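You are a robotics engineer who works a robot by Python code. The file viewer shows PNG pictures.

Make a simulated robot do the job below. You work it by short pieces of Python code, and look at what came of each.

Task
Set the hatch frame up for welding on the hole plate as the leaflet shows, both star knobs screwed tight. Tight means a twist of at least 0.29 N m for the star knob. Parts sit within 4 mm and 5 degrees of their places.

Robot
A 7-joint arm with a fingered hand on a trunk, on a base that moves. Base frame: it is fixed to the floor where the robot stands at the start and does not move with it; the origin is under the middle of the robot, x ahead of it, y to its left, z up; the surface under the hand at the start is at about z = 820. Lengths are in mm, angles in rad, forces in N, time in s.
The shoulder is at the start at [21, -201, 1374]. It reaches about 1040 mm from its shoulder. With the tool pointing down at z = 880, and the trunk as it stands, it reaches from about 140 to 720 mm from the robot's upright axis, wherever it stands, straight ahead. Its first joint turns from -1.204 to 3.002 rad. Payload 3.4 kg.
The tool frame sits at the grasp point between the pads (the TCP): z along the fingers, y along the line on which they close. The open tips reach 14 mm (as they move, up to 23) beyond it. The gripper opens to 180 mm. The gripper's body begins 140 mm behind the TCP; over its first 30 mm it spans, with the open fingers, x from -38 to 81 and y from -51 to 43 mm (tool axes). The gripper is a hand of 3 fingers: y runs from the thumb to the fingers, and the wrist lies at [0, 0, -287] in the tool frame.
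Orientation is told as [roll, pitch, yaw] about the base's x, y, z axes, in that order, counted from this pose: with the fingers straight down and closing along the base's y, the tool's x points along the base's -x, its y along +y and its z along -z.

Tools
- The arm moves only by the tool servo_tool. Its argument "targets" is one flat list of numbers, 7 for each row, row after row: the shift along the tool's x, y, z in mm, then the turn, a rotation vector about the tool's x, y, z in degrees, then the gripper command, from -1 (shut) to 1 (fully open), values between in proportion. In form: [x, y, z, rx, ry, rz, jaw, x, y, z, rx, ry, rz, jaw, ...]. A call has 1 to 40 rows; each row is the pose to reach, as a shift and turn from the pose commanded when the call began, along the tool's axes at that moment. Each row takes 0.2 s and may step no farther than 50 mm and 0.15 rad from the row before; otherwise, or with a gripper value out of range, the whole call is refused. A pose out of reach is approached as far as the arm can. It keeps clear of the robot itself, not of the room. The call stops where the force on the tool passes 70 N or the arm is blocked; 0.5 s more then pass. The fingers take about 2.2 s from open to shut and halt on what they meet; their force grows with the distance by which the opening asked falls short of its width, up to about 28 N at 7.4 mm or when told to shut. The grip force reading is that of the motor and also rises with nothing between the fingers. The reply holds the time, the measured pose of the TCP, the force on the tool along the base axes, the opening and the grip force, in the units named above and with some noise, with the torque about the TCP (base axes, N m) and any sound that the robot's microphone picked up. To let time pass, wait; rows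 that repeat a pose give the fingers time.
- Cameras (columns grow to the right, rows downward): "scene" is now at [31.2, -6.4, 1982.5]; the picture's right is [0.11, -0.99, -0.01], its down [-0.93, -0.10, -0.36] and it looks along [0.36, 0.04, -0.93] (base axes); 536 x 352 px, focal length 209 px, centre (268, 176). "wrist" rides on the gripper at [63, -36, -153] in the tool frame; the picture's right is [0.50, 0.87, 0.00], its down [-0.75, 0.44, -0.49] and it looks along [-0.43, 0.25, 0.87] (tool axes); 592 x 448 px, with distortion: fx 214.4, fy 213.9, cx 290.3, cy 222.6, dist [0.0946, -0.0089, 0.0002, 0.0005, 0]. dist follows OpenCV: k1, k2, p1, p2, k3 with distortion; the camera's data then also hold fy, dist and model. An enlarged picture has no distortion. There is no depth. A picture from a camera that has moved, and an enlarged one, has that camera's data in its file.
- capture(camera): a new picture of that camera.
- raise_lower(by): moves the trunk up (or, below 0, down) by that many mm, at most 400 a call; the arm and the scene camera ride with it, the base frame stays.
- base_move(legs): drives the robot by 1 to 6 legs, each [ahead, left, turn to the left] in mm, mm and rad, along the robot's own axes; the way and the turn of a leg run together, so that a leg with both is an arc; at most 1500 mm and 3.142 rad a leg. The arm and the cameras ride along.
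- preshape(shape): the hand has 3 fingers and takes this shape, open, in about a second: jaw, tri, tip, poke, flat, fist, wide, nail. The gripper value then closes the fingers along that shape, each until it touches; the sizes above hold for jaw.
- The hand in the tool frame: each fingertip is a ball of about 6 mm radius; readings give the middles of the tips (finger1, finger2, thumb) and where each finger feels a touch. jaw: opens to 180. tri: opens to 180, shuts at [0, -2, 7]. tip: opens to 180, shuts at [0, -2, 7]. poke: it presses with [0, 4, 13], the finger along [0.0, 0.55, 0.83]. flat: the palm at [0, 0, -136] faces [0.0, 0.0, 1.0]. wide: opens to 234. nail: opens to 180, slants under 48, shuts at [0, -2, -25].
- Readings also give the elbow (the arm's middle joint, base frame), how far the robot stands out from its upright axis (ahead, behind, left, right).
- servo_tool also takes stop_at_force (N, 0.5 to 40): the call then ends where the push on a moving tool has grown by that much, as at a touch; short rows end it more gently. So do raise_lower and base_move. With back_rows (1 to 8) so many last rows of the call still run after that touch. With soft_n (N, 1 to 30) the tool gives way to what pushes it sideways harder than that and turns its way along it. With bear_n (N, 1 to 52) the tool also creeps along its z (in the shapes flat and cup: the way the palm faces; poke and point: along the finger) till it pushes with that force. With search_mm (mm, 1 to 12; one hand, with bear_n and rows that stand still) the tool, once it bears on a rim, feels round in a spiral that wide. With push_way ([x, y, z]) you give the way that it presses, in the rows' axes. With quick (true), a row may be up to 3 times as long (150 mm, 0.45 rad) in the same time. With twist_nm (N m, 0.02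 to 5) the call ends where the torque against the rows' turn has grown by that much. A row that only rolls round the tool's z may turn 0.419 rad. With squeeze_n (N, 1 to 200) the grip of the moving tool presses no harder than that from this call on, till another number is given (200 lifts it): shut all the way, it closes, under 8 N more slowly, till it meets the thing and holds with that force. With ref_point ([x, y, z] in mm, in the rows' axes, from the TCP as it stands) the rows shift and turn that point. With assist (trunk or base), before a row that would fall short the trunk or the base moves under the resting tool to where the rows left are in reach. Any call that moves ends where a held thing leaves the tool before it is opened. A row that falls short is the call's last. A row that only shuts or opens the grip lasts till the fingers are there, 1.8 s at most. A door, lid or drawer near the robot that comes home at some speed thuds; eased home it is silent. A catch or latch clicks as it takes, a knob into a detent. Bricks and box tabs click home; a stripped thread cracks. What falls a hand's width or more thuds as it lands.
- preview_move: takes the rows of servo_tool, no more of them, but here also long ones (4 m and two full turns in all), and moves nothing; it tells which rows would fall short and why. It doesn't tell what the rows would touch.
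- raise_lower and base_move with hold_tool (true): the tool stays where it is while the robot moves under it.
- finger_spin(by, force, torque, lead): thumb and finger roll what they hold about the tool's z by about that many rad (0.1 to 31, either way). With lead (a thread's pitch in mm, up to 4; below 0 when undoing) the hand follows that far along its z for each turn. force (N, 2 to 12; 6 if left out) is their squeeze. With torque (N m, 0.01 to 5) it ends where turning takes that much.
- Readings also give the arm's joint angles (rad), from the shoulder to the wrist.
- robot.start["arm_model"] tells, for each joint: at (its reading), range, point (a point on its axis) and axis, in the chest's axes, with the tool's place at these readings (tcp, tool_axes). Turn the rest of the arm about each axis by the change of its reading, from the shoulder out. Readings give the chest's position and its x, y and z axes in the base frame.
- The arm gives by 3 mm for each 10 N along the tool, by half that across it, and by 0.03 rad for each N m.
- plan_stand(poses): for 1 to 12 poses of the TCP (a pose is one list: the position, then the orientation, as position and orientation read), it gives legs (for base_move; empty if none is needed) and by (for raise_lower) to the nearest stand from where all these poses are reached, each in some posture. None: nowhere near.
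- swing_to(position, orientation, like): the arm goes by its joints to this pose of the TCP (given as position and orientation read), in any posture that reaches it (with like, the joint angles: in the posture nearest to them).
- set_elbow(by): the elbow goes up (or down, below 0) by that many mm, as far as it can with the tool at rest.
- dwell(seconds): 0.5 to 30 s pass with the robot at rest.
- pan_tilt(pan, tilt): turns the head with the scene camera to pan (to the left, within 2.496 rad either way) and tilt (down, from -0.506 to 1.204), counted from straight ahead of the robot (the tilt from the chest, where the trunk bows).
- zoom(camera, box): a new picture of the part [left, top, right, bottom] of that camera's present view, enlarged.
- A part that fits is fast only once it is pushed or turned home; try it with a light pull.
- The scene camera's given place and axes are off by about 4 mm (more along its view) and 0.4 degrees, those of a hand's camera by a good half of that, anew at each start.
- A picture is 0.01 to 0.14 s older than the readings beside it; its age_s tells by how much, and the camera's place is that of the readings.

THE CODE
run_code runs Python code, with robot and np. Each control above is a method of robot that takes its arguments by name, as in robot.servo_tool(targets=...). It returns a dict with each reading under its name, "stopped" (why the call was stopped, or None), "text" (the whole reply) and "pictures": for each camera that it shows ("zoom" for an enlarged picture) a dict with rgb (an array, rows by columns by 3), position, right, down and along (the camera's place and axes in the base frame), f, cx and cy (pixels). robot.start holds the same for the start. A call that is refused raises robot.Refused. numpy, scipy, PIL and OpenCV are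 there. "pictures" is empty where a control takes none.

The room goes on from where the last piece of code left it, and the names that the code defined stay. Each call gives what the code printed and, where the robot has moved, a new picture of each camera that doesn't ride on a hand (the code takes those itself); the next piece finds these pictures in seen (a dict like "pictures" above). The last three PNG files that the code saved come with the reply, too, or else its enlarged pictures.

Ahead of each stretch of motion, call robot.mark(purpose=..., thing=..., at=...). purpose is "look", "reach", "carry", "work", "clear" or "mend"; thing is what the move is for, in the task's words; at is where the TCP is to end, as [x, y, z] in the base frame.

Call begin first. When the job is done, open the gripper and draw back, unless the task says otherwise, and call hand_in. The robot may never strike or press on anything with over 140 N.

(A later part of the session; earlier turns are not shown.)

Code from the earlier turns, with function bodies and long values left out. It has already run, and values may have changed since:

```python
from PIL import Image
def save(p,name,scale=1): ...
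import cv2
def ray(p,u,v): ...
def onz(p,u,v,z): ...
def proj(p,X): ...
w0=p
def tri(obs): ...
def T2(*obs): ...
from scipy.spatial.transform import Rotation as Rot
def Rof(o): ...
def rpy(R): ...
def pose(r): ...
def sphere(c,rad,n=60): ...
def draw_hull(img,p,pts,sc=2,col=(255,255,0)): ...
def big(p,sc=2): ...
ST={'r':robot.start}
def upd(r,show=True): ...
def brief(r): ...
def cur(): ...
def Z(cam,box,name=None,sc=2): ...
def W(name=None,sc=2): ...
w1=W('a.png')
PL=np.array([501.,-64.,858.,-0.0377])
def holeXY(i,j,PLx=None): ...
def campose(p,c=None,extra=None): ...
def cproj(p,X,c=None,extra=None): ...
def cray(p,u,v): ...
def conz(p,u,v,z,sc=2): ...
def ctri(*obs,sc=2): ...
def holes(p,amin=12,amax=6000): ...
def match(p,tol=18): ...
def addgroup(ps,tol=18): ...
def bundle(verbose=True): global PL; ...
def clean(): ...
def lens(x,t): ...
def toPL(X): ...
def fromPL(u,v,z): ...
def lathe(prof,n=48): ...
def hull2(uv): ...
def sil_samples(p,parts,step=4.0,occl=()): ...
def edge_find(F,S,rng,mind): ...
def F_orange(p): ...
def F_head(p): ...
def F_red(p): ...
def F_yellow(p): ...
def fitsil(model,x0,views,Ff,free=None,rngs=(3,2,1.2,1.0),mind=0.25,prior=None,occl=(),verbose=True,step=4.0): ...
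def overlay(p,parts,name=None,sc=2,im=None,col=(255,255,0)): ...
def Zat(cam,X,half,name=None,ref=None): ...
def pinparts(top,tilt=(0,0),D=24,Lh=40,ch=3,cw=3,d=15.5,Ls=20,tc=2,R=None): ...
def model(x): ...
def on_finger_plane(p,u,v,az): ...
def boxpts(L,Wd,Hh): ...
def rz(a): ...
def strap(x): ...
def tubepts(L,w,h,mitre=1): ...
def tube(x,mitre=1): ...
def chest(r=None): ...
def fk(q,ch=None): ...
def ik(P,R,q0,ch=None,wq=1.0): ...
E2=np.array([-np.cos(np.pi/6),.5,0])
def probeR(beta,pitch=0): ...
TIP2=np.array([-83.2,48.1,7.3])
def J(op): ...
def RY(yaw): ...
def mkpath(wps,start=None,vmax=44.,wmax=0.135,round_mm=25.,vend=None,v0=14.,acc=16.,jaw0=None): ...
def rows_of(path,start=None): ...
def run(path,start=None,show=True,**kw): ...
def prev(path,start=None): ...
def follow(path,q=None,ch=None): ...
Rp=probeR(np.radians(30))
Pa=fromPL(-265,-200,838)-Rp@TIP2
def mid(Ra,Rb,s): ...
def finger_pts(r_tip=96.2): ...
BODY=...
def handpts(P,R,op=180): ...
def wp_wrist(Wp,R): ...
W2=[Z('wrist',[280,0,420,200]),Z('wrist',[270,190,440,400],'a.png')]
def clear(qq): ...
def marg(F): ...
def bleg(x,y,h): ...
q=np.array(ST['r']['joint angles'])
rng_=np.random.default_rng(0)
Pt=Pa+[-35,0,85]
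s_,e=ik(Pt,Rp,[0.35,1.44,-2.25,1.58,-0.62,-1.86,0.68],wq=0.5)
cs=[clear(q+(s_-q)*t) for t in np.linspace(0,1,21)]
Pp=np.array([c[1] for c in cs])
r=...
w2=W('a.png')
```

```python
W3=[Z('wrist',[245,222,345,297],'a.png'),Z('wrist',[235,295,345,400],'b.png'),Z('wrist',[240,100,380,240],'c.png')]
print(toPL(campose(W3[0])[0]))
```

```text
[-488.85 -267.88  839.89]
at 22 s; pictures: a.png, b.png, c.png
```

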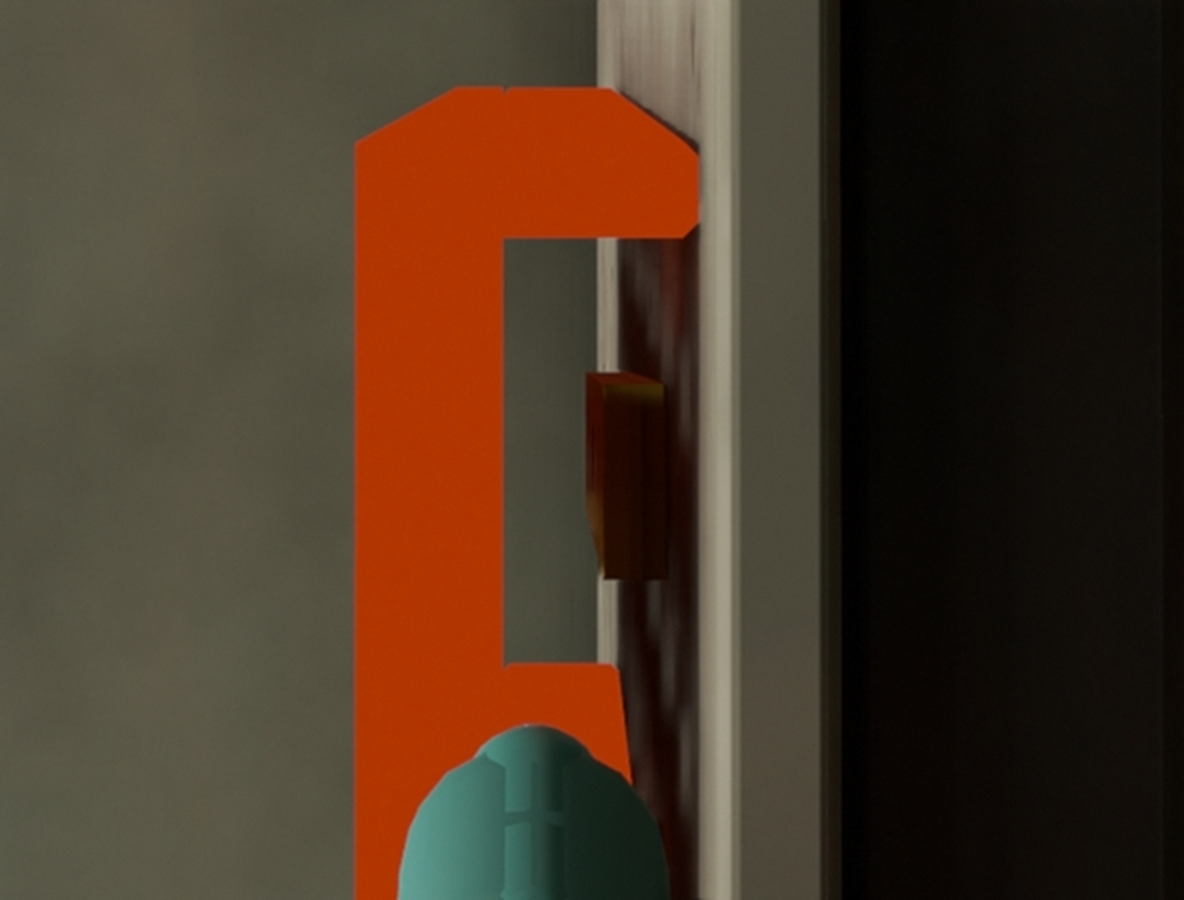

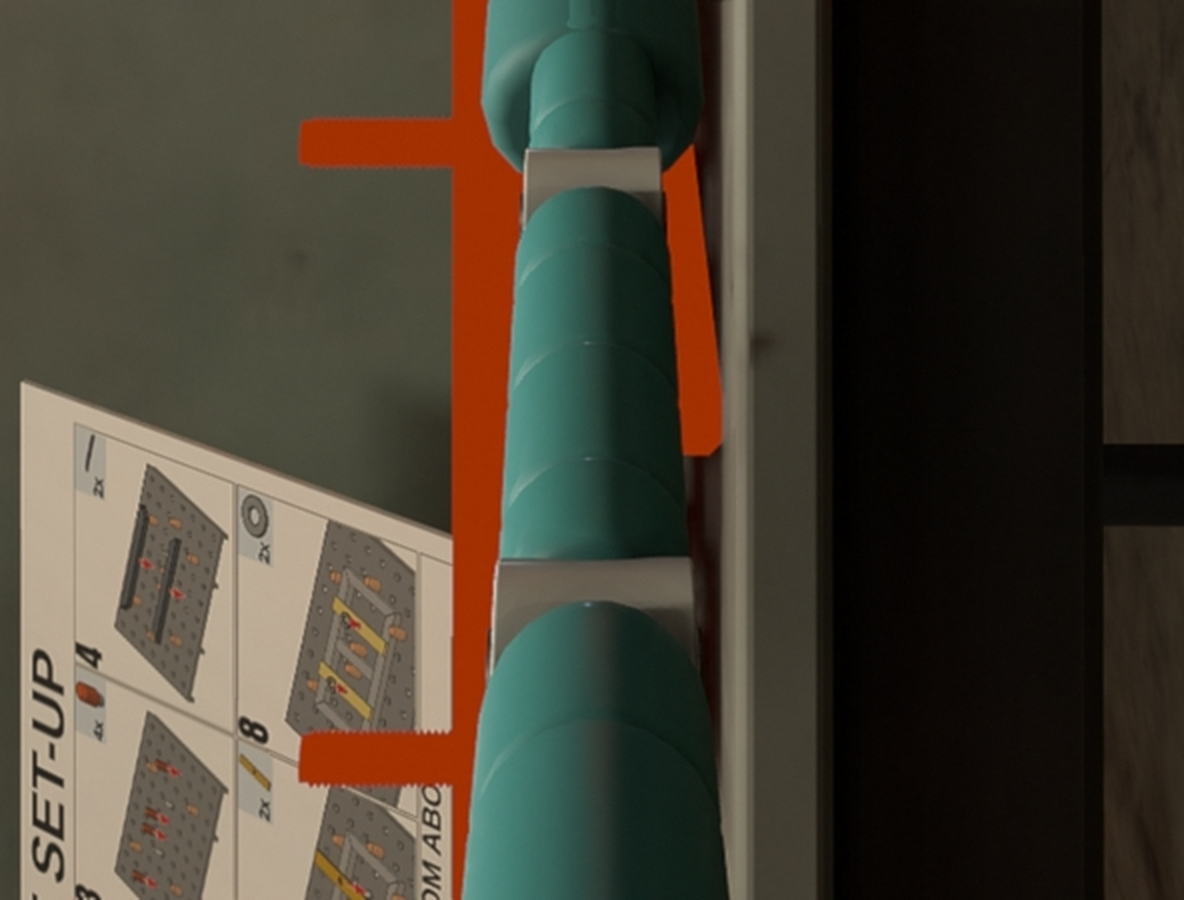

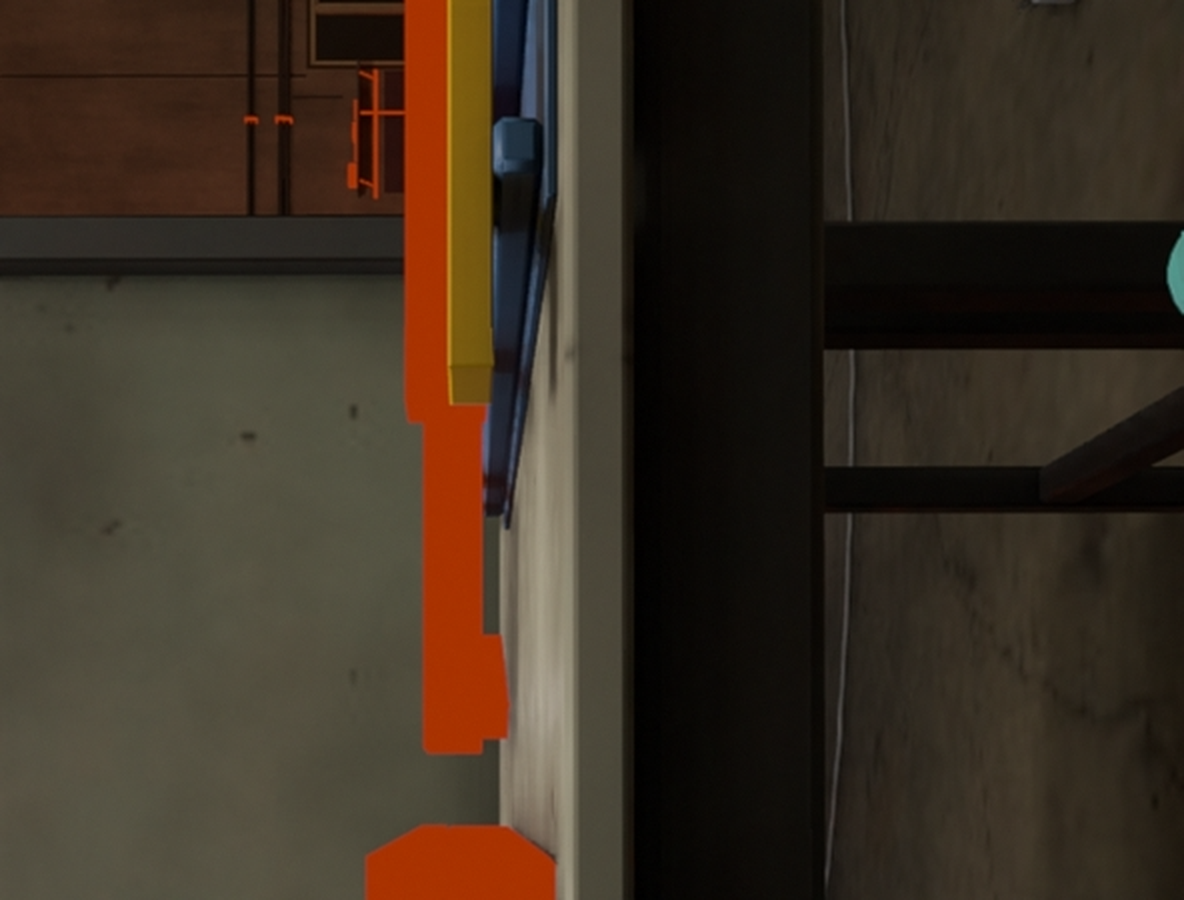

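```python
def onu(p,px,py,u,sc=2):
    o,d=cray(p,px/sc,py/sc); o2=toPL(o); d2=toPL(o+d)-o2; return o2+d2*(u-o2[0])/d2[0]
a=W3[0]
print('plate top front',onu(a,355,145,-180),onu(a,355,600,-180),'top back',onu(a,456,87,180))
print('underside back',onu(a,504,400,180),'rib foot front',onu(a,699,190,-178),onu(a,699,155,-178),'inner',onu(a,690,238,-178),'rib foot back',onu(a,613,89,178),onu(a,613,663,178))
print('table edge top',onu(a,738,500,-205),'bottom',onu(a,840,500,-205))
for u in (-110,-100,-90,-80):
    print(u,'B front face',onu(a,605,385,u),onu(a,666,385,u),onu(a,605,578,u),onu(a,666,578,u),'back',onu(a,586,373,u+174),onu(a,586,512,u+174))
b=W3[1]
print('stud top',onu(b,300,143,0),onu(b,300,758,0),'dia',onu(b,400,118,0),onu(b,400,167,0))
for u in (-200,-190,-180,-170): print('apron bottom',onu(b,1103,300,u))
print('apron from the earlier view',[onu(W2[0],0,0,-190)])
overlay(W2[0],[],'a.png')
p=Z('wrist',[330,0,470,140],'b.png')
```

```text
plate top front [-180.   -254.89  863.29] [-180.   -199.96  863.32] top back [ 180.   -254.9   864.09]
underside back [ 180.  -173.   851.6] rib foot front [-178.   -249.29  821.58] [-178.   -253.54  821.58] inner [-178.   -243.45  822.69] rib foot back [ 178.   -254.37  823.02] [ 178.   -104.83  823.24]
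table edge top [-205.   -216.52  818.91] bottom [-205.   -216.52  807.6 ]
-110 B front face [-110.   -216.35  831.56] [-110.   -216.35  822.52] [-110.   -187.81  831.6 ] [-110.   -187.81  822.56] back [  64.   -195.28  831.83] [  64.   -165.27  831.87]
-100 B front face [-100.   -214.99  831.34] [-100.   -214.99  822.06] [-100.   -185.69  831.38] [-100.   -185.69  822.11] back [  74.   -193.97  831.69] [  74.   -163.41  831.73]
-90 B front face [ -90.   -213.63  831.12] [ -90.   -213.63  821.6 ] [ -90.   -183.58  831.16] [ -90.   -183.58  821.65] back [  84.   -192.65  831.54] [  84.   -161.56  831.58]
-80 B front face [ -80.   -212.27  830.9 ] [ -80.   -212.27  821.14] [ -80.   -181.47  830.94] [ -80.   -181.46  821.19] back [  94.   -191.34  831.39] [  94.   -159.7   831.44]
stud top [  0.   -74.84 914.51] [  0.    74.93 914.5 ] dia [  0.   -80.95 890.  ] [  0.   -68.99 890.  ]
apron bottom [-200.   -131.29  767.93]
apron bottom [-190.   -126.56  765.44]
apron bottom [-180.   -121.83  762.95]
apron bottom [-170.   -117.1   760.46]
apron from the earlier view [array([-190. , -524.1,  993.1])]
at 22 s; pictures: a.png, b.png
```

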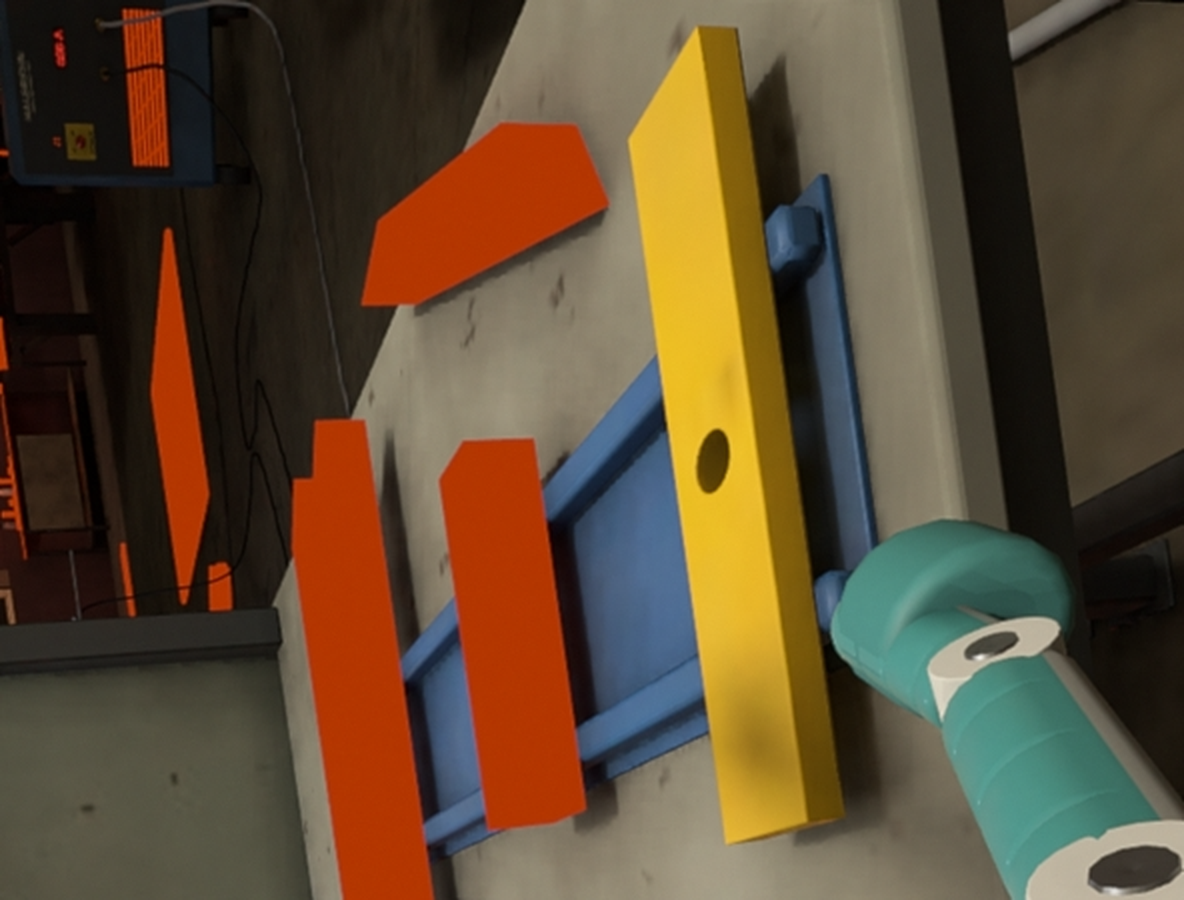

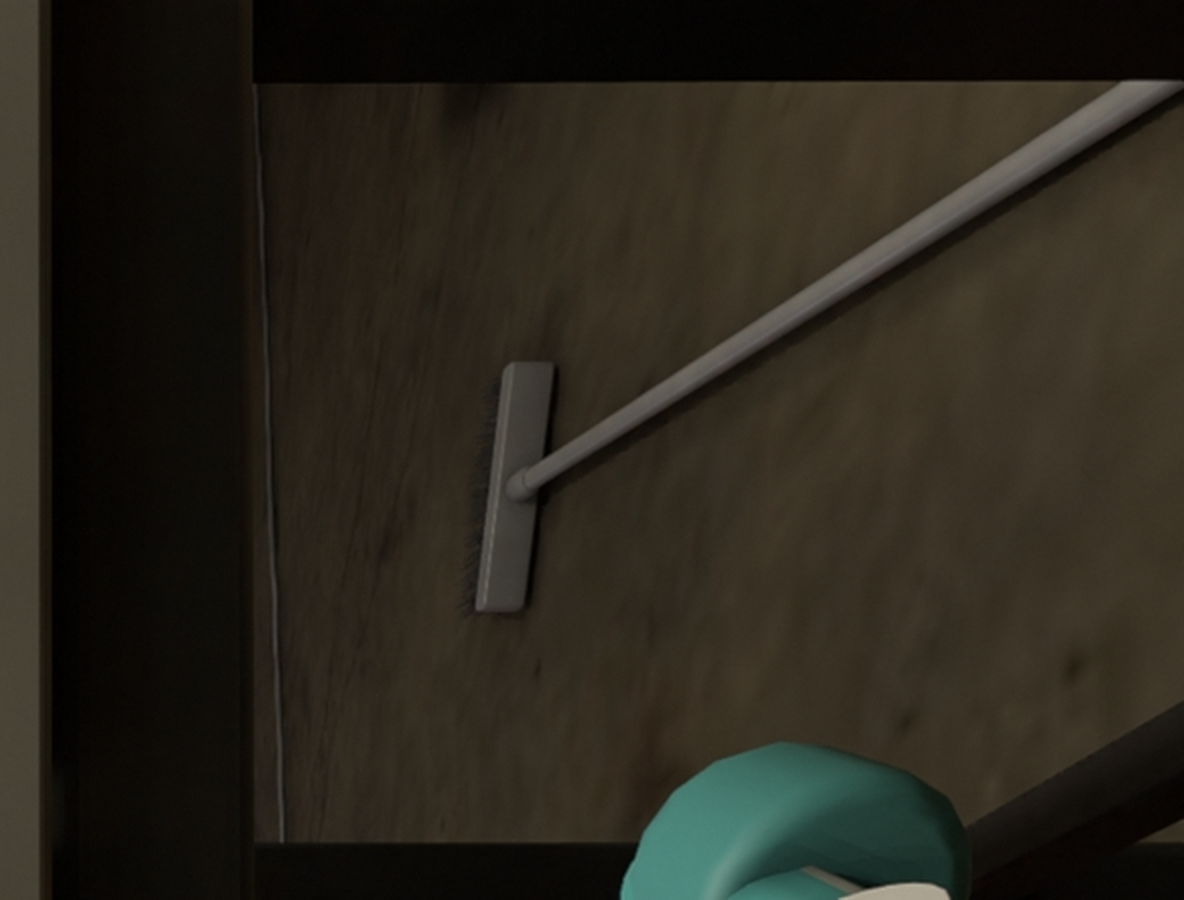

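```python
for u in (-200,-190,-180,-170): print('apron',onu(W2[0],1040,250,u)[2],onu(W3[2],825,400,u)[2])
Rb=probeR(np.radians(32))
chord=Rb@(np.array([0,0,1.])*np.cos(np.radians(18))+E2*np.sin(np.radians(18)))
Rq=Rot.from_rotvec(chord*np.radians(9)).as_matrix()@Rb
TIP2=np.array(ST['r']['fingertips'][1])
def probe(u,v,z,R=None):
    R=Rq if R is None else R
    return fromPL(u,v,z)-R@TIP2
fp=[toPL(f@Rq.T+probe(-76,-199,840.5)) for f in finger_pts(97.4)]
for f in fp: print(f[[0,4,8,11,14,18]])
print('body u max',toPL(BODY@Rq.T+probe(-76,-199,840.5))[:,0].max())
```

```text
apron 788.279692503592 767.5723588013956
apron 776.4726175732548 765.0686607215498
apron 764.6655426429176 762.5649626417041
apron 752.8584677125804 760.0612645618584
[[-260.42 -210.89  805.05]
 [-236.46 -236.48  780.15]
 [-212.5  -262.06  755.25]
 [-197.48 -274.38  747.8 ]
 [-174.95 -292.85  736.63]
 [-151.18 -307.58  735.28]]
[[-237.69 -177.18  837.41]
 [-194.81 -174.72  839.43]
 [-151.92 -172.26  841.45]
 [-131.61 -176.72  841.54]
 [-101.14 -183.41  841.68]
 [ -77.36 -198.14  840.33]]
[[-262.39 -218.78  856.37]
 [-240.06 -250.93  874.18]
 [-217.74 -283.07  891.98]
 [-203.18 -297.23  896.49]
 [-181.34 -318.45  903.26]
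 [-157.56 -333.19  901.9 ]]
body u max -227.44033979685386
at 22 s; pictures: none, as the robot has not moved
```

```python
robot.mark(purpose='reach',thing='strap under the hole plate',at=[float(v) for v in probe(-76,-199,840.5)])
r=run(mkpath([(probe(-196,-199,840.5),Rq,None)],vmax=30),stop_at_force=None) if False else run(mkpath([(probe(-196,-199,840.5),Rq,None)],vmax=30))
def tipw(k=1):
    P,R=cur(); return toPL(P+R@np.array(ST['r']['fingertips'][k]))
print(tipw())
a=Z('wrist',[240,215,345,325],'a.png')
def lineover(p,segs,name=None,im=None,col=(0,255,255)):
    im=big(p) if im is None else im
    for A,B in segs:
        X=np.linspace(A,B,30); X=X[(X-p['position'])@p['along']>10]
        if len(X)<2: continue
        uv=cproj(p,X)*2-.5; cv2.polylines(im,[np.round(np.clip(uv,-1e4,1e4)*16).astype(np.int32)],False,col,1,cv2.LINE_AA,4)
    if name: Image.fromarray(im).save(name)
    return im
segs=[(fromPL(-180,-255,z),fromPL(-180,-100,z)) for z in (821,851,863)]
def Bbox(u0,v0,ang=0.12): return boxpts(175,30,10)@rz(PL[3]+ang).T+fromPL(u0+87.5*np.cos(ang),v0+87.5*np.sin(ang),821)
im=lineover(a,segs); P,R=cur()
overlay(a,[Bbox(-92,-199),sphere(P+R@TIP2,6.5)],'a.png',im=im);
```

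```text
t 23.4 stop None pos [236.5, -322.4, 822.2] ori [-1.511, -0.664, 0.949] F [-0.4, -0.1, -0.1] M [-0.05, -0.03, 0.0] open 179.7 gf 0.1
    fingertips: [[83.8, 48.3, 7.2], [-84.5, 48.5, 8.6], [0.0, -96.4, 8.0]] | joint angles: [0.171, 1.243, -1.824, 1.265, -0.592, -1.587, 0.712] | joints allow a turn about the tool's z of: [2.269, -3.84] | stops so far: 1
[-197.2  -197.38  835.74]
at 23 s; pictures: scene, a.png
```

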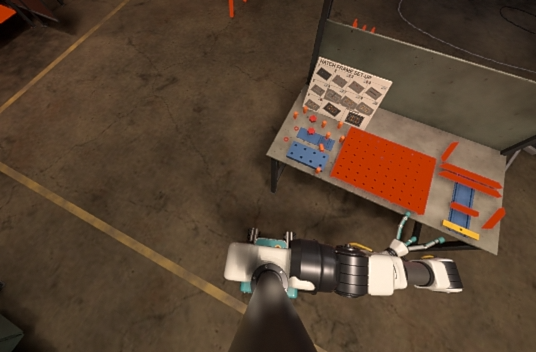

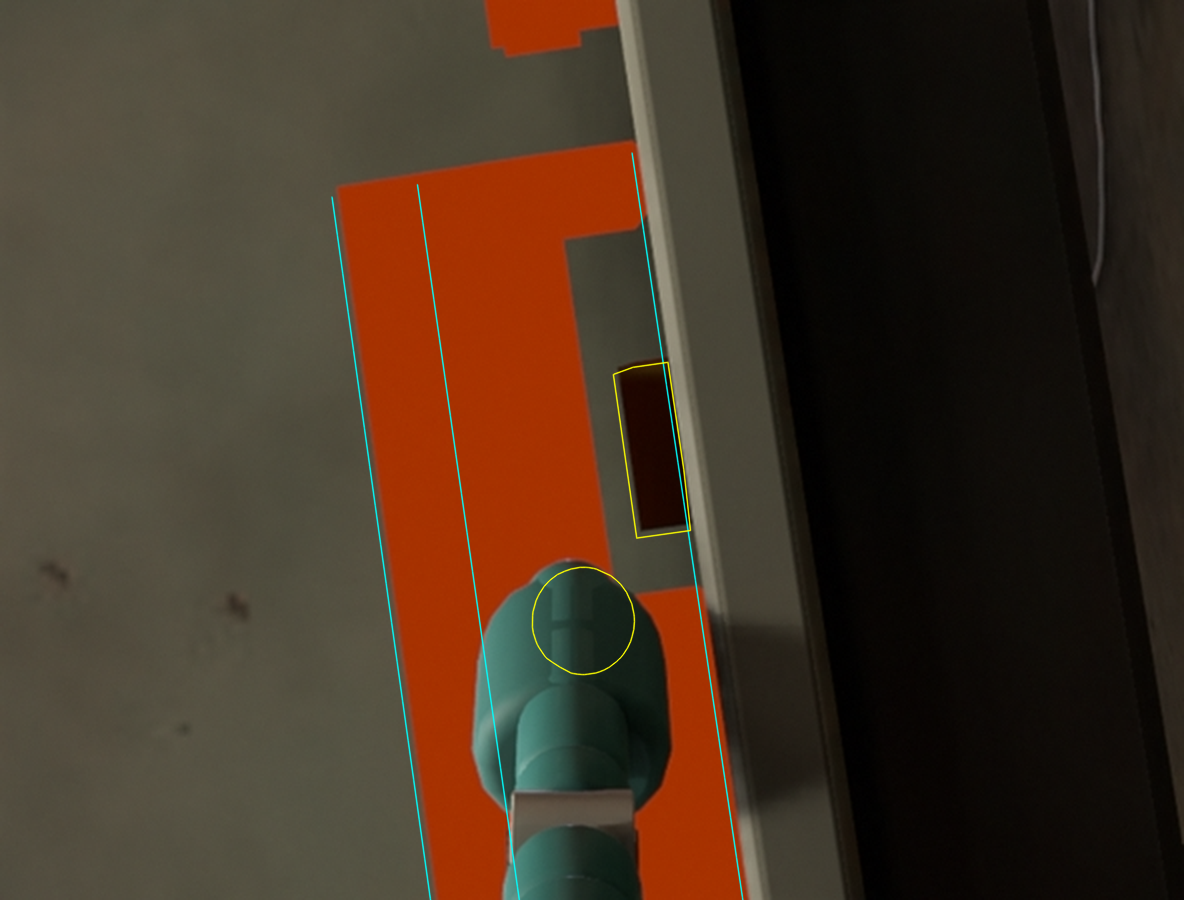

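```python
def rawcam(p):
    Rc=np.stack([p['right'],p['down'],p['along']],1); U,_,Vt=np.linalg.svd(Rc); return np.array(p['position']),U@Vt
np.set_printoptions(precision=4,suppress=True,linewidth=160)
for p in (w0,w1,W2[0],w2,a):
    o,Rc=rawcam(p); P,R=p['tool']; print(R.T@(o-P),Rot.from_matrix(R.T@Rc).as_rotvec())
print(probe(-196,-199,840.5),rpy(Rq),cur()[0],rpy(cur()[1]))
print(ST['r']['text'])
```

```text
[  64.5958  -36.583  -152.9436] [-0.4681 -0.2708  1.0234]
[  62.6138  -36.7571 -152.5375] [-0.4652 -0.2692  1.0229]
[  61.2866  -37.3262 -152.7228] [-0.4643 -0.2689  1.0257]
[  64.4219  -37.8182 -154.2943] [-0.4683 -0.2688  1.0233]
[  64.5264  -37.7147 -153.3524] [-0.4649 -0.2689  1.0242]
[ 237.6055 -323.8801  826.1757] [-1.509  -0.6722  0.9466] [ 236.5 -322.4  822.2] [-1.511 -0.664  0.949]
t: 23.4
position: [236.5, -322.4, 822.2]
orientation: [-1.511, -0.664, 0.949]
contact_force: [-0.4, -0.1, -0.1]
wrist_torque: [-0.05, -0.03, 0.0]
opening: 179.7
gripper_force: 0.1
shape: jaw
fingertips: [[83.8, 48.3, 7.2], [-84.5, 48.5, 8.6], [0.0, -96.4, 8.0]]
joint angles: [0.171, 1.243, -1.824, 1.265, -0.592, -1.587, 0.712]
elbow: [-28.3, -180.9, 1197.3]
joints allow a turn about the tool's z of: [2.269, -3.84]
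trunk travel left (down, up): [-459.0, 84.0]
robot x, y, heading: [-237.9, 335.5, 0.31]
stands out: [335.0, 270.0, 259.0, 827.0]
chest position: [-230.8, 327.2, 1349.5]
chest axes: [[0.9511, 0.309, -0.0044], [-0.309, 0.951, 0.0065], [0.0062, -0.0048, 1.0]]
head pan, tilt: [0.105, 1.201]
stops so far: 1
at 23 s; pictures: none, as the robot has not moved
```

```python
np.set_printoptions(precision=2,suppress=True,linewidth=160)
def relpath(dps,jaw=None):
    """rows from base-frame shifts relative to the present commanded pose"""
    P,R=cur(); return [(P+np.array(d,float),R,ST['jaw'] if jaw is None else jaw) for d in dps]
UX=lambda: np.array([np.cos(PL[3]),np.sin(PL[3]),0]); VY=lambda: np.array([-np.sin(PL[3]),np.cos(PL[3]),0]); ZZ=np.array([0,0,1.])
MOUNT=[np.array([63.3,-36.8,-153.0]),Rot.from_rotvec([-0.4662,-0.2693,1.0238]).as_matrix()]
def toolfromcam(p):
    o,Rc=rawcam(p); R=Rc@MOUNT[1].T; return o-R@MOUNT[0],R
def look_channel(name='a.png',Bu=-92,Bv=-199):
    a=Z('wrist',[235,205,350,335]); P,R=toolfromcam(a); t=P+R@np.array(ST['r']['fingertips'][1])
    print('tip by reading',tipw(),'by camera pose',toPL(t),'chest',ST['r']['chest position'])
    im=lineover(a,[(fromPL(-180,-255,z),fromPL(-180,-100,z)) for z in (820.5,850.5,862.5)])
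    overlay(a,[Bbox(Bu,Bv)-[0,0,.5],sphere(t,6.5)],name,im=im); return a
r=run(relpath([2*ZZ+2*UX(),3*ZZ+7*UX(),3*ZZ+14*UX(),3*ZZ+22*UX(),3*ZZ+30*UX(),3*ZZ+40*UX()]),stop_at_force=4)
a=look_channel()
```

```text
t 25.6 stop None pos [274.5, -325.1, 826.6] ori [-1.511, -0.667, 0.949] F [-1.1, -0.2, -0.6] M [0.01, 0.0, 0.0] open 179.7 gf 0.1
    fingertips: [[83.8, 48.3, 7.2], [-84.5, 48.5, 8.6], [0.0, -96.4, 8.0]] | joint angles: [0.22, 1.243, -1.796, 1.222, -0.6, -1.503, 0.677] | joints allow a turn about the tool's z of: [2.269, -3.84] | stops so far: 1
tip by reading [-159.15 -198.94  840.43] by camera pose [-160.1  -199.74  841.54] chest [-231.4, 327.6, 1351.4]
at 26 s; pictures: scene, a.png
```

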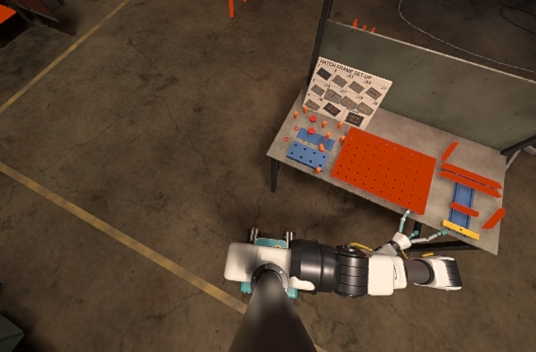

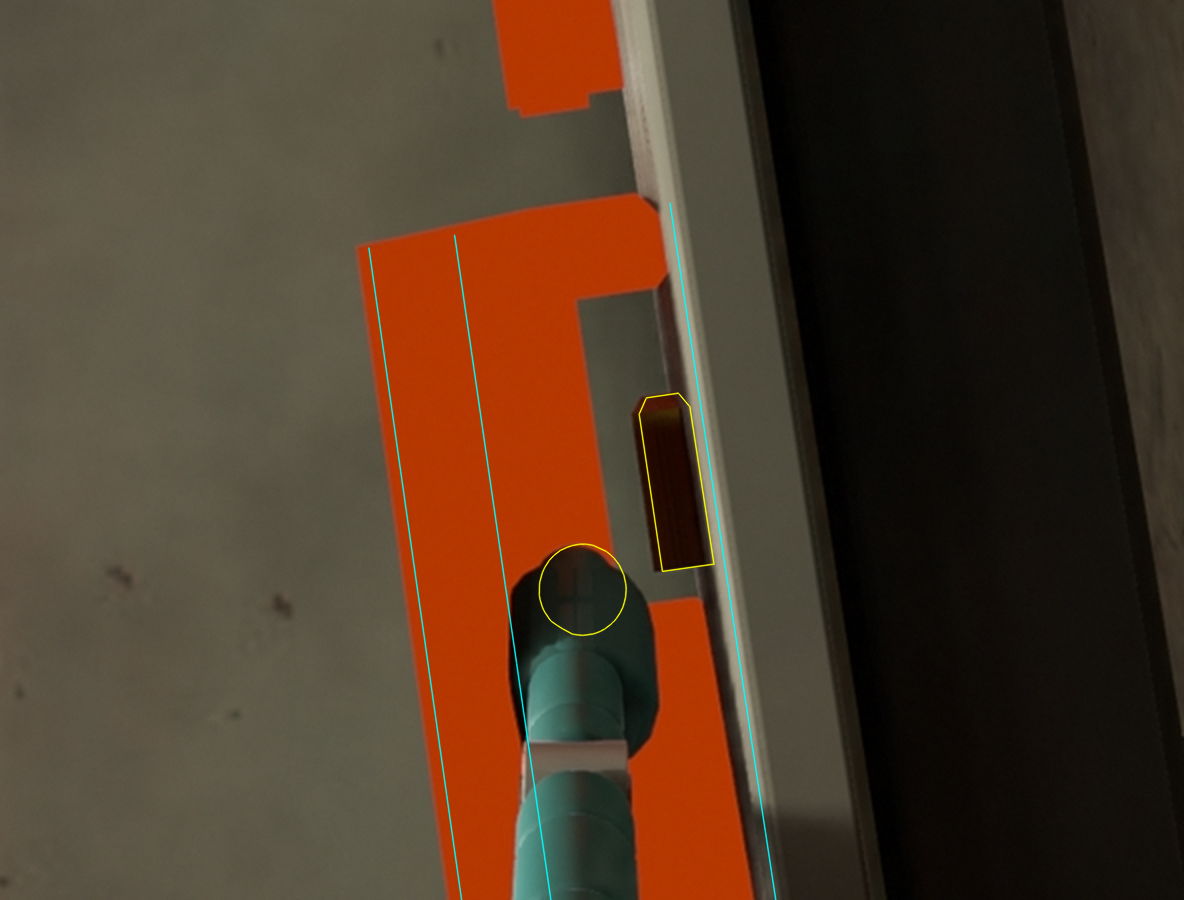

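```python
r=run(relpath([d*UX()+0.02*d*VY() for d in (8,20,34,48,60,70,78,85)]),stop_at_force=3.5)
a=look_channel()
```

```text
t 30.2 stop None pos [361.5, -324.0, 827.1] ori [-1.511, -0.666, 0.95] F [0.4, 0.7, -0.7] M [-0.03, 0.02, -0.01] open 179.7 gf 0.1
    fingertips: [[83.8, 48.3, 7.2], [-84.5, 48.5, 8.6], [0.0, -96.4, 8.0]] | joint angles: [0.354, 1.183, -1.787, 1.063, -0.593, -1.33, 0.616] | joints allow a turn about the tool's z of: [2.443, -3.84] | stops so far: 1
tip by reading [ -72.3  -195.09  840.84] by camera pose [ -73.21 -194.52  841.56] chest [-230.4, 327.8, 1351.3]
at 30 s; pictures: scene, a.png
```

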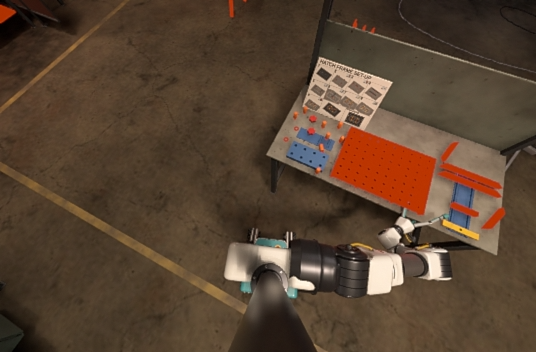

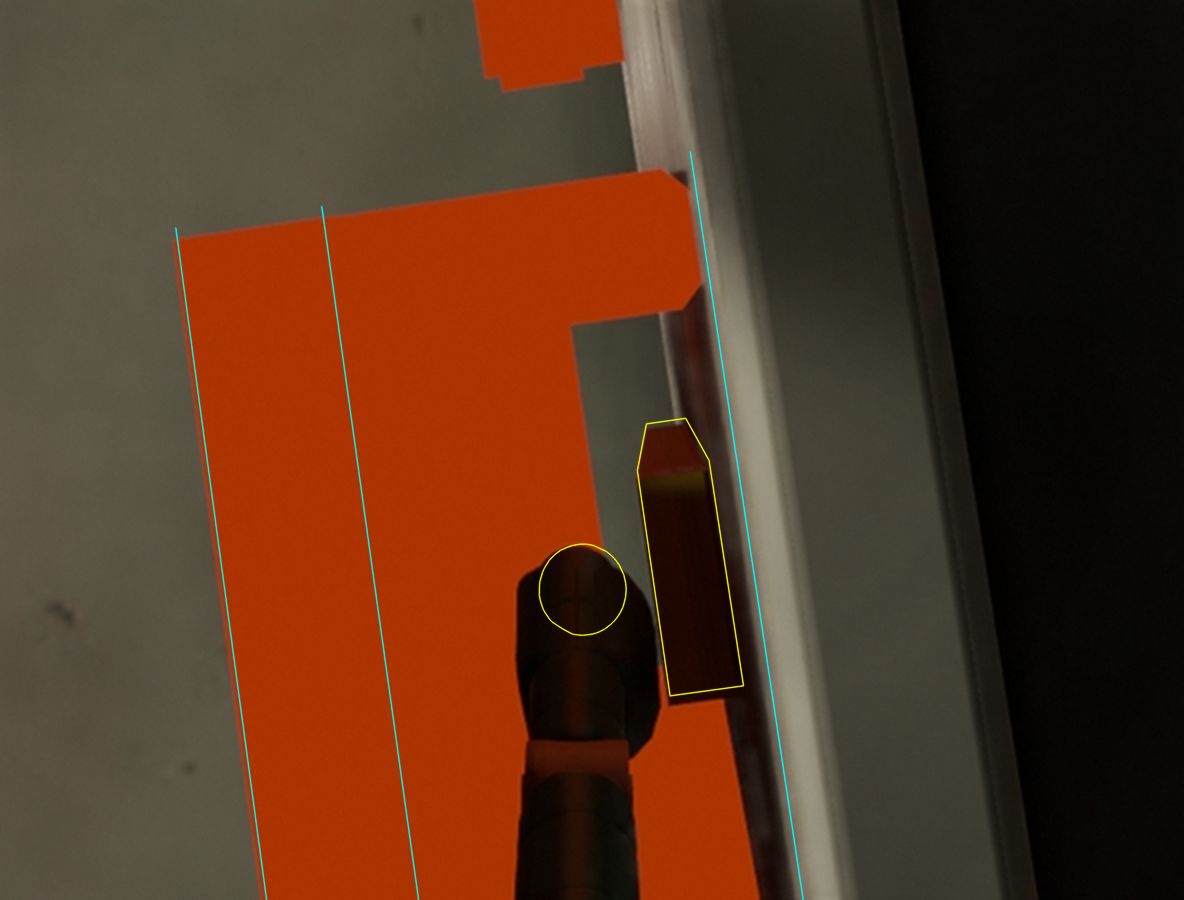

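```python
robot.mark(purpose='work',thing='strap under the hole plate',at=[float(v) for v in probe(-195,-205,836)])
r=run(relpath([-d*ZZ for d in (2,3.5,4.5,5.5,6.5,7.5,8.5,9.5,10.5)]),stop_at_force=6)
a=look_channel()
```

```text
t 32.6 stop None pos [360.1, -325.0, 819.3] ori [-1.514, -0.674, 0.947] F [1.2, -0.3, 2.7] M [0.24, -0.15, -0.07] open 179.6 gf 0.1
    fingertips: [[83.8, 48.3, 7.2], [-84.2, 46.9, 6.3], [0.0, -96.4, 8.0]] | touch: [-, [-81.6, 50.4, -1.1], -] | joint angles: [0.344, 1.154, -1.785, 1.016, -0.59, -1.319, 0.641] | joints allow a turn about the tool's z of: [2.443, -3.84] | stops so far: 1
tip by reading [ -75.94 -196.35  834.99] by camera pose [ -75.89 -195.7   833.94] chest [-230.8, 328.3, 1351.3]
at 33 s; pictures: scene, a.png
```

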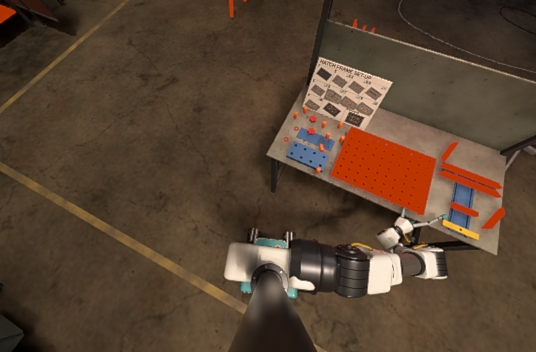

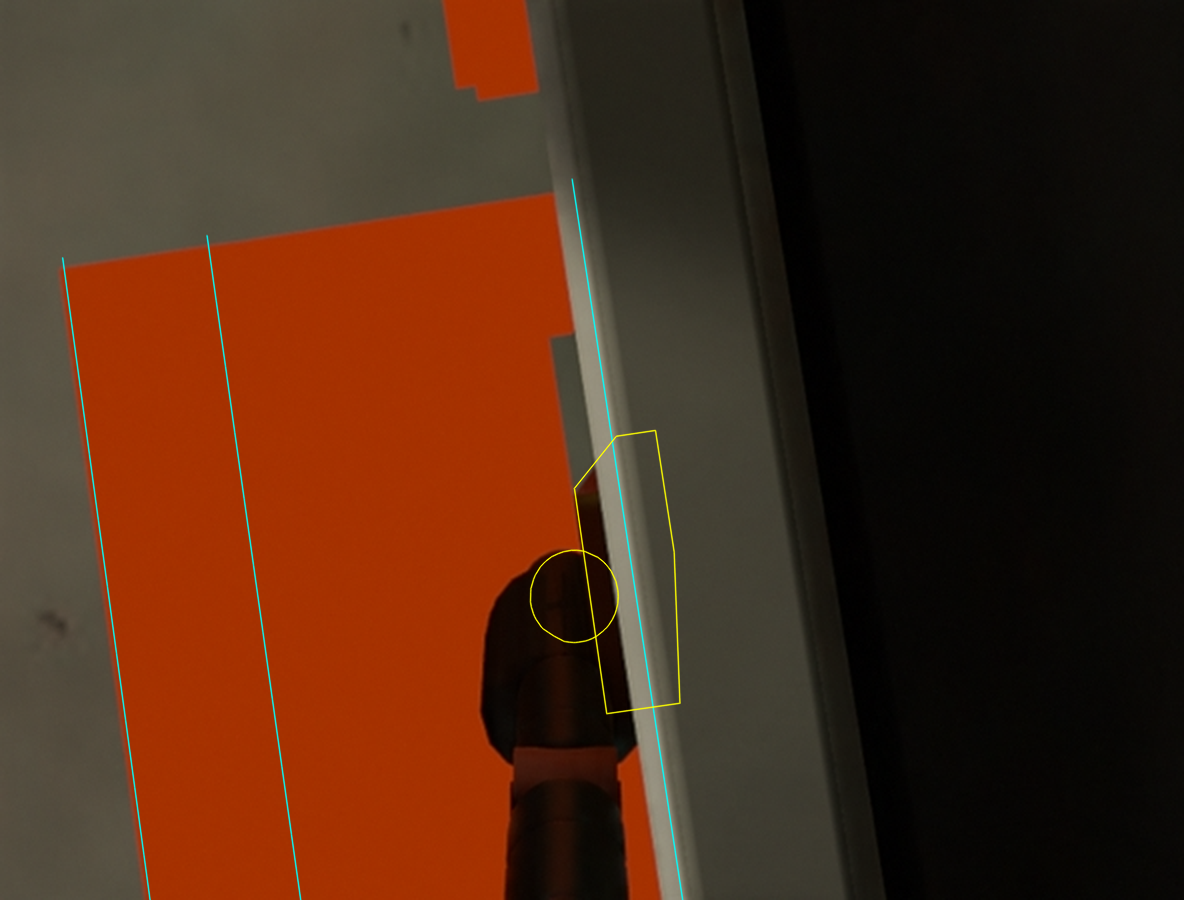

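```python
def pivot_rows(piv,rotvec,shift,n):
    P,R=cur(); out=[]
    for s in np.linspace(0,1,n+1)[1:]:
        Q=Rot.from_rotvec(np.array(rotvec)*s).as_matrix(); out.append((piv+Q@(P-piv)+np.array(shift)*s,Q@R,ST['jaw']))
    return out
piv=fromPL(-180,-175,834)
r=run(pivot_rows(piv,VY()*np.radians(6.5),4*ZZ,5)+pivot_rows(piv,VY()*np.radians(6.5),4*ZZ,1)*2,stop_at_force=9)
print(tipw())
DB=-(UX()*np.cos(0.10)+VY()*np.sin(0.10))
r=run(relpath([d*DB for d in (3,8,15,23,32,40)]))
a=look_channel(Bu=-132,Bv=-203)
```

```text
t 34.7 stop None pos [358.6, -324.0, 820.5] ori [-1.403, -0.63, 0.88] F [1.6, -0.4, 9.3] M [0.72, -0.58, -0.09] open 179.7 gf 0.0
    mean force: [0.49, 0.27, 8.75] | fingertips: [[83.8, 48.3, 7.2], [-86.0, 46.2, 6.3], [0.0, -96.4, 8.0]] | touch: [-, [-84.4, 49.8, 8.1], -] | joint angles: [0.37, 1.232, -1.782, 1.127, -0.59, -1.244, 0.564] | joints allow a turn about the tool's z of: [2.443, -3.665] | stops so far: 1
[ -75.45 -194.84  833.51]
t 36.5 stop None pos [321.2, -328.3, 823.0] ori [-1.404, -0.636, 0.877] F [4.3, -0.3, 10.4] M [0.83, -0.65, -0.28] open 179.7 gf 0.2
    fingertips: [[83.8, 48.3, 7.2], [-84.3, 48.3, 7.1], [0.0, -96.4, 8.0]] | touch: [-, [-82.0, 52.6, 8.7], -] | joint angles: [0.309, 1.267, -1.784, 1.206, -0.593, -1.323, 0.597] | joints allow a turn about the tool's z of: [2.443, -3.665] | stops so far: 1
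tip by reading [-112.17 -200.87  833.81] by camera pose [-113.14 -200.62  834.19] chest [-233.1, 329.4, 1352.3]
at 37 s; pictures: scene, a.png
```

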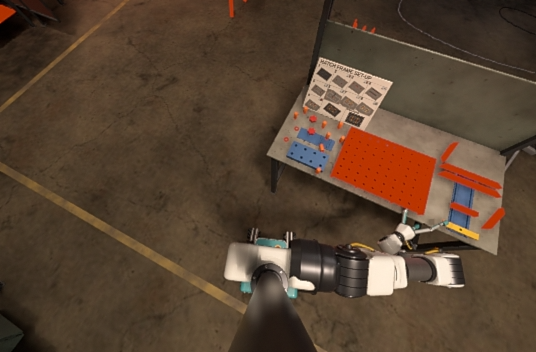

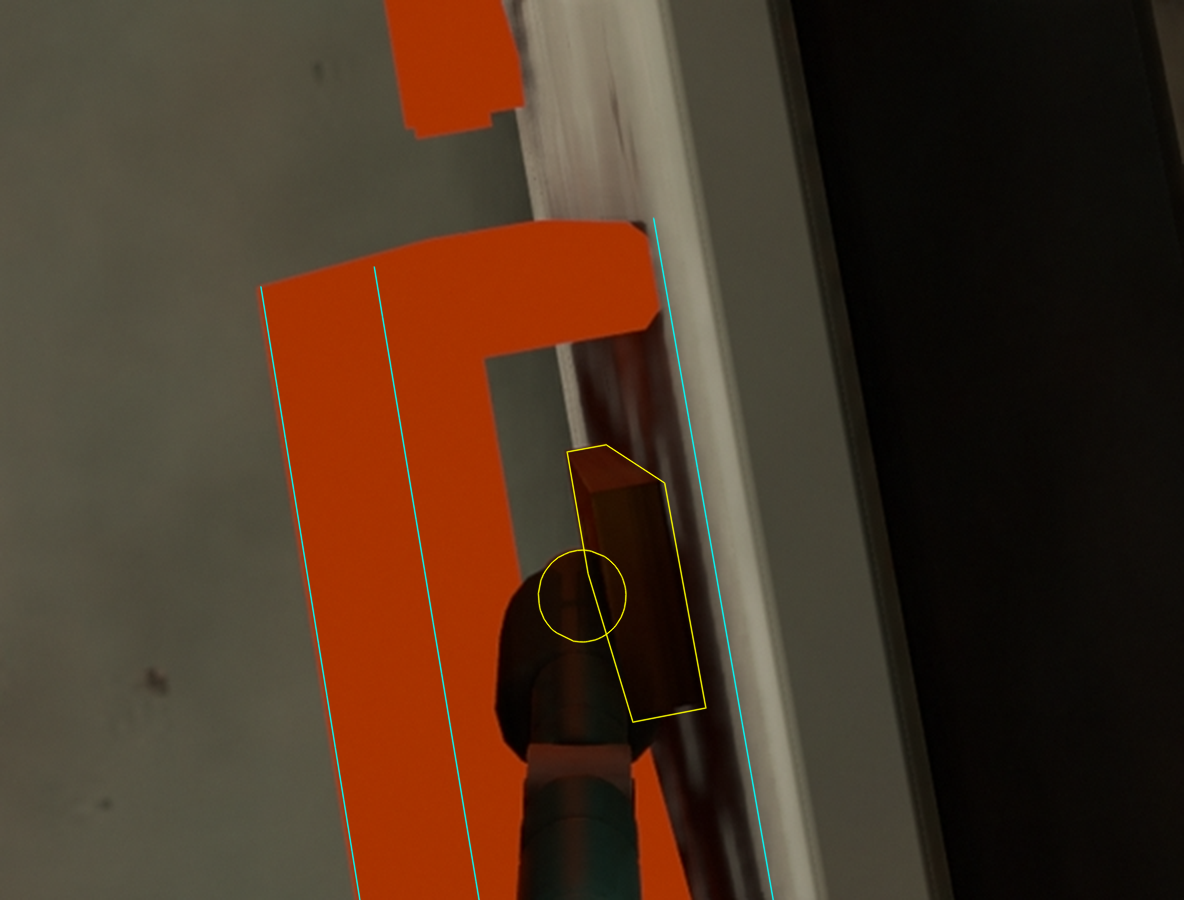

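```python
def chain(*segs): return [x for s in segs for x in s]
def piv_from(start,piv,rotvec,shift,n):
    P,R=start; out=[]
    for s in np.linspace(0,1,n+1)[1:]:
        Q=Rot.from_rotvec(np.array(rotvec)*s).as_matrix(); out.append((piv+Q@(P-piv)+np.array(shift)*s,Q@R,ST['jaw']))
    return out
def shift_from(start,dps): return [(start[0]+np.array(d),start[1],ST['jaw']) for d in dps]
s1=relpath([d*DB for d in (4,12,23,35,47,59,70,78,82)])
piv2=piv+122*DB+4*ZZ
s2=piv_from(s1[-1][:2],piv2,-VY()*np.radians(6.5),6*ZZ,4)
r=run(s1+s2); print(tipw())
a=look_channel(Bu=-214,Bv=-211)
Zat('scene',fromPL(-200,-205,830),90,'b.png');
```

```text
t 39.9 stop None pos [238.7, -335.1, 832.0] ori [-1.505, -0.672, 0.948] F [-0.4, 0.1, -0.8] M [-0.01, 0.02, -0.02] open 179.2 gf 0.0
    fingertips: [[83.8, 48.3, 7.2], [-77.2, 52.8, 7.5], [0.0, -96.4, 8.0]] | joint angles: [0.152, 1.269, -1.798, 1.262, -0.609, -1.557, 0.73] | joints allow a turn about the tool's z of: [2.269, -3.84] | stops so far: 1
[-197.69 -211.77  838.44]
tip by reading [-197.69 -211.77  838.44] by camera pose [-199.14 -210.66  837.29] chest [-232.3, 327.9, 1351.0]
at 40 s; pictures: scene, a.png, b.png
```

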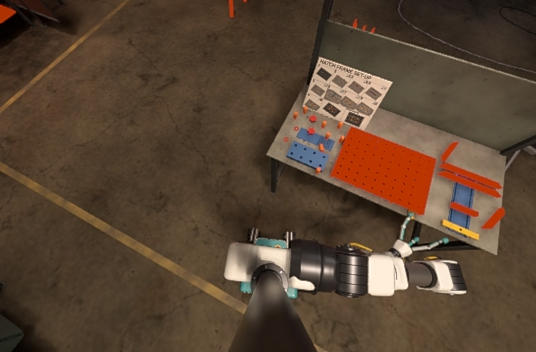

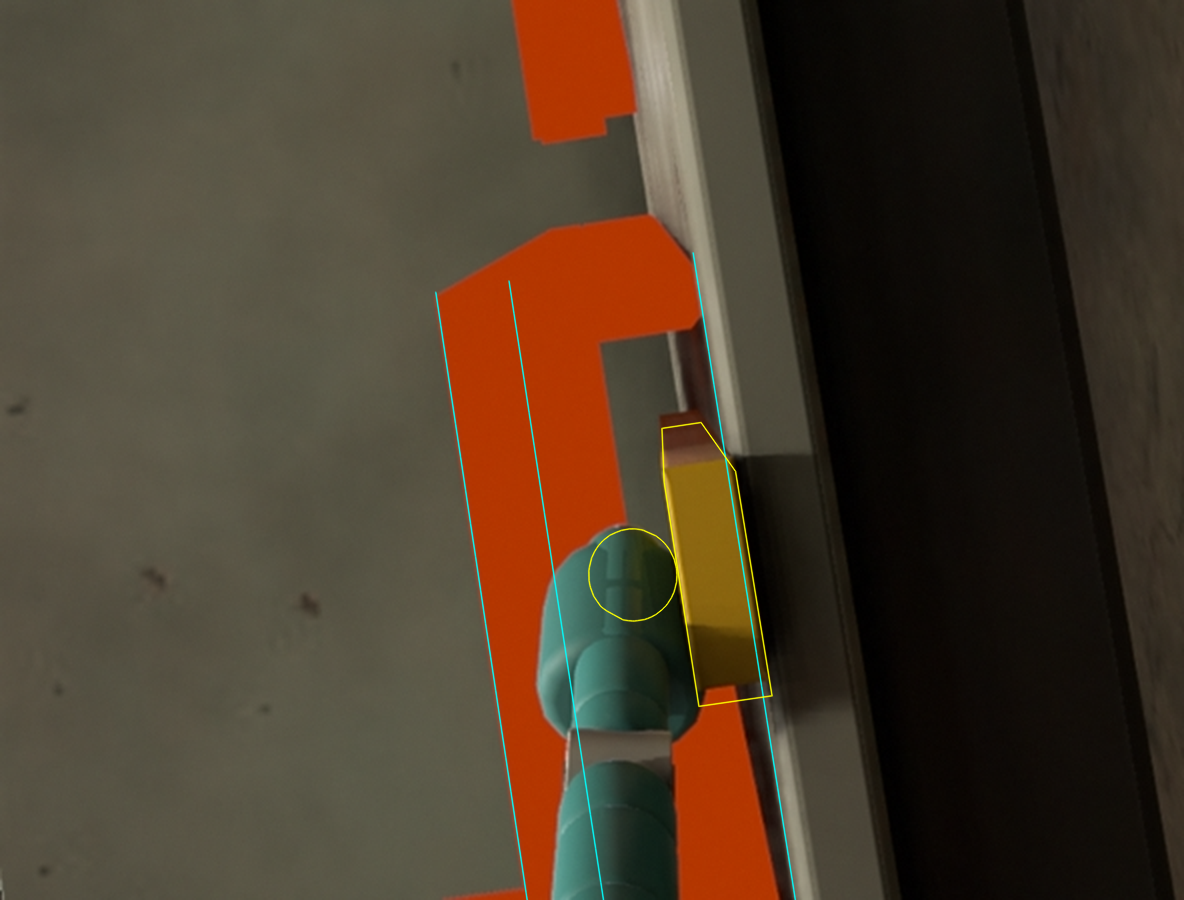

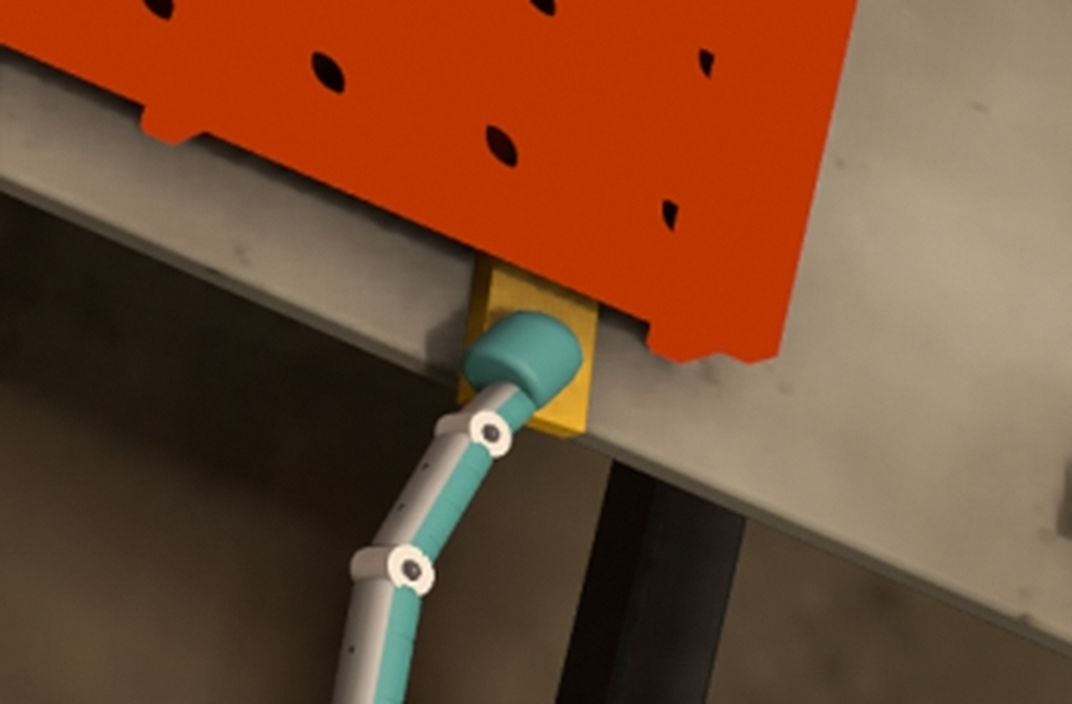

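```python
r=upd(robot.dwell(seconds=1.0)); print(tipw())
p=Zat('scene',fromPL(-200,-205,830),90)
print('edge',toPL(conz(p,200,259,820.5)),toPL(conz(p,900,562,820.5)),'B corner',toPL(conz(p,584,432,830.5)))
```

```text
t 40.9 stop None pos [239.1, -335.5, 832.4] ori [-1.51, -0.67, 0.951] F [-0.5, -0.1, 0.7] M [-0.01, 0.01, -0.02] open 179.8 gf 0.1
    mean force: [0.32, 0.03, -0.06] | fingertips: [[83.8, 48.3, 7.2], [-83.9, 49.8, 7.3], [0.0, -96.4, 8.0]] | joint angles: [0.152, 1.267, -1.796, 1.26, -0.607, -1.559, 0.73] | stops so far: 1
[-195.42 -209.31  845.19]
edge [-206.18 -119.63  820.5 ] [-205.42 -320.95  820.5 ] B corner [-212.21 -226.64  830.5 ]
at 41 s; pictures: scene, 130_zoom.png
```

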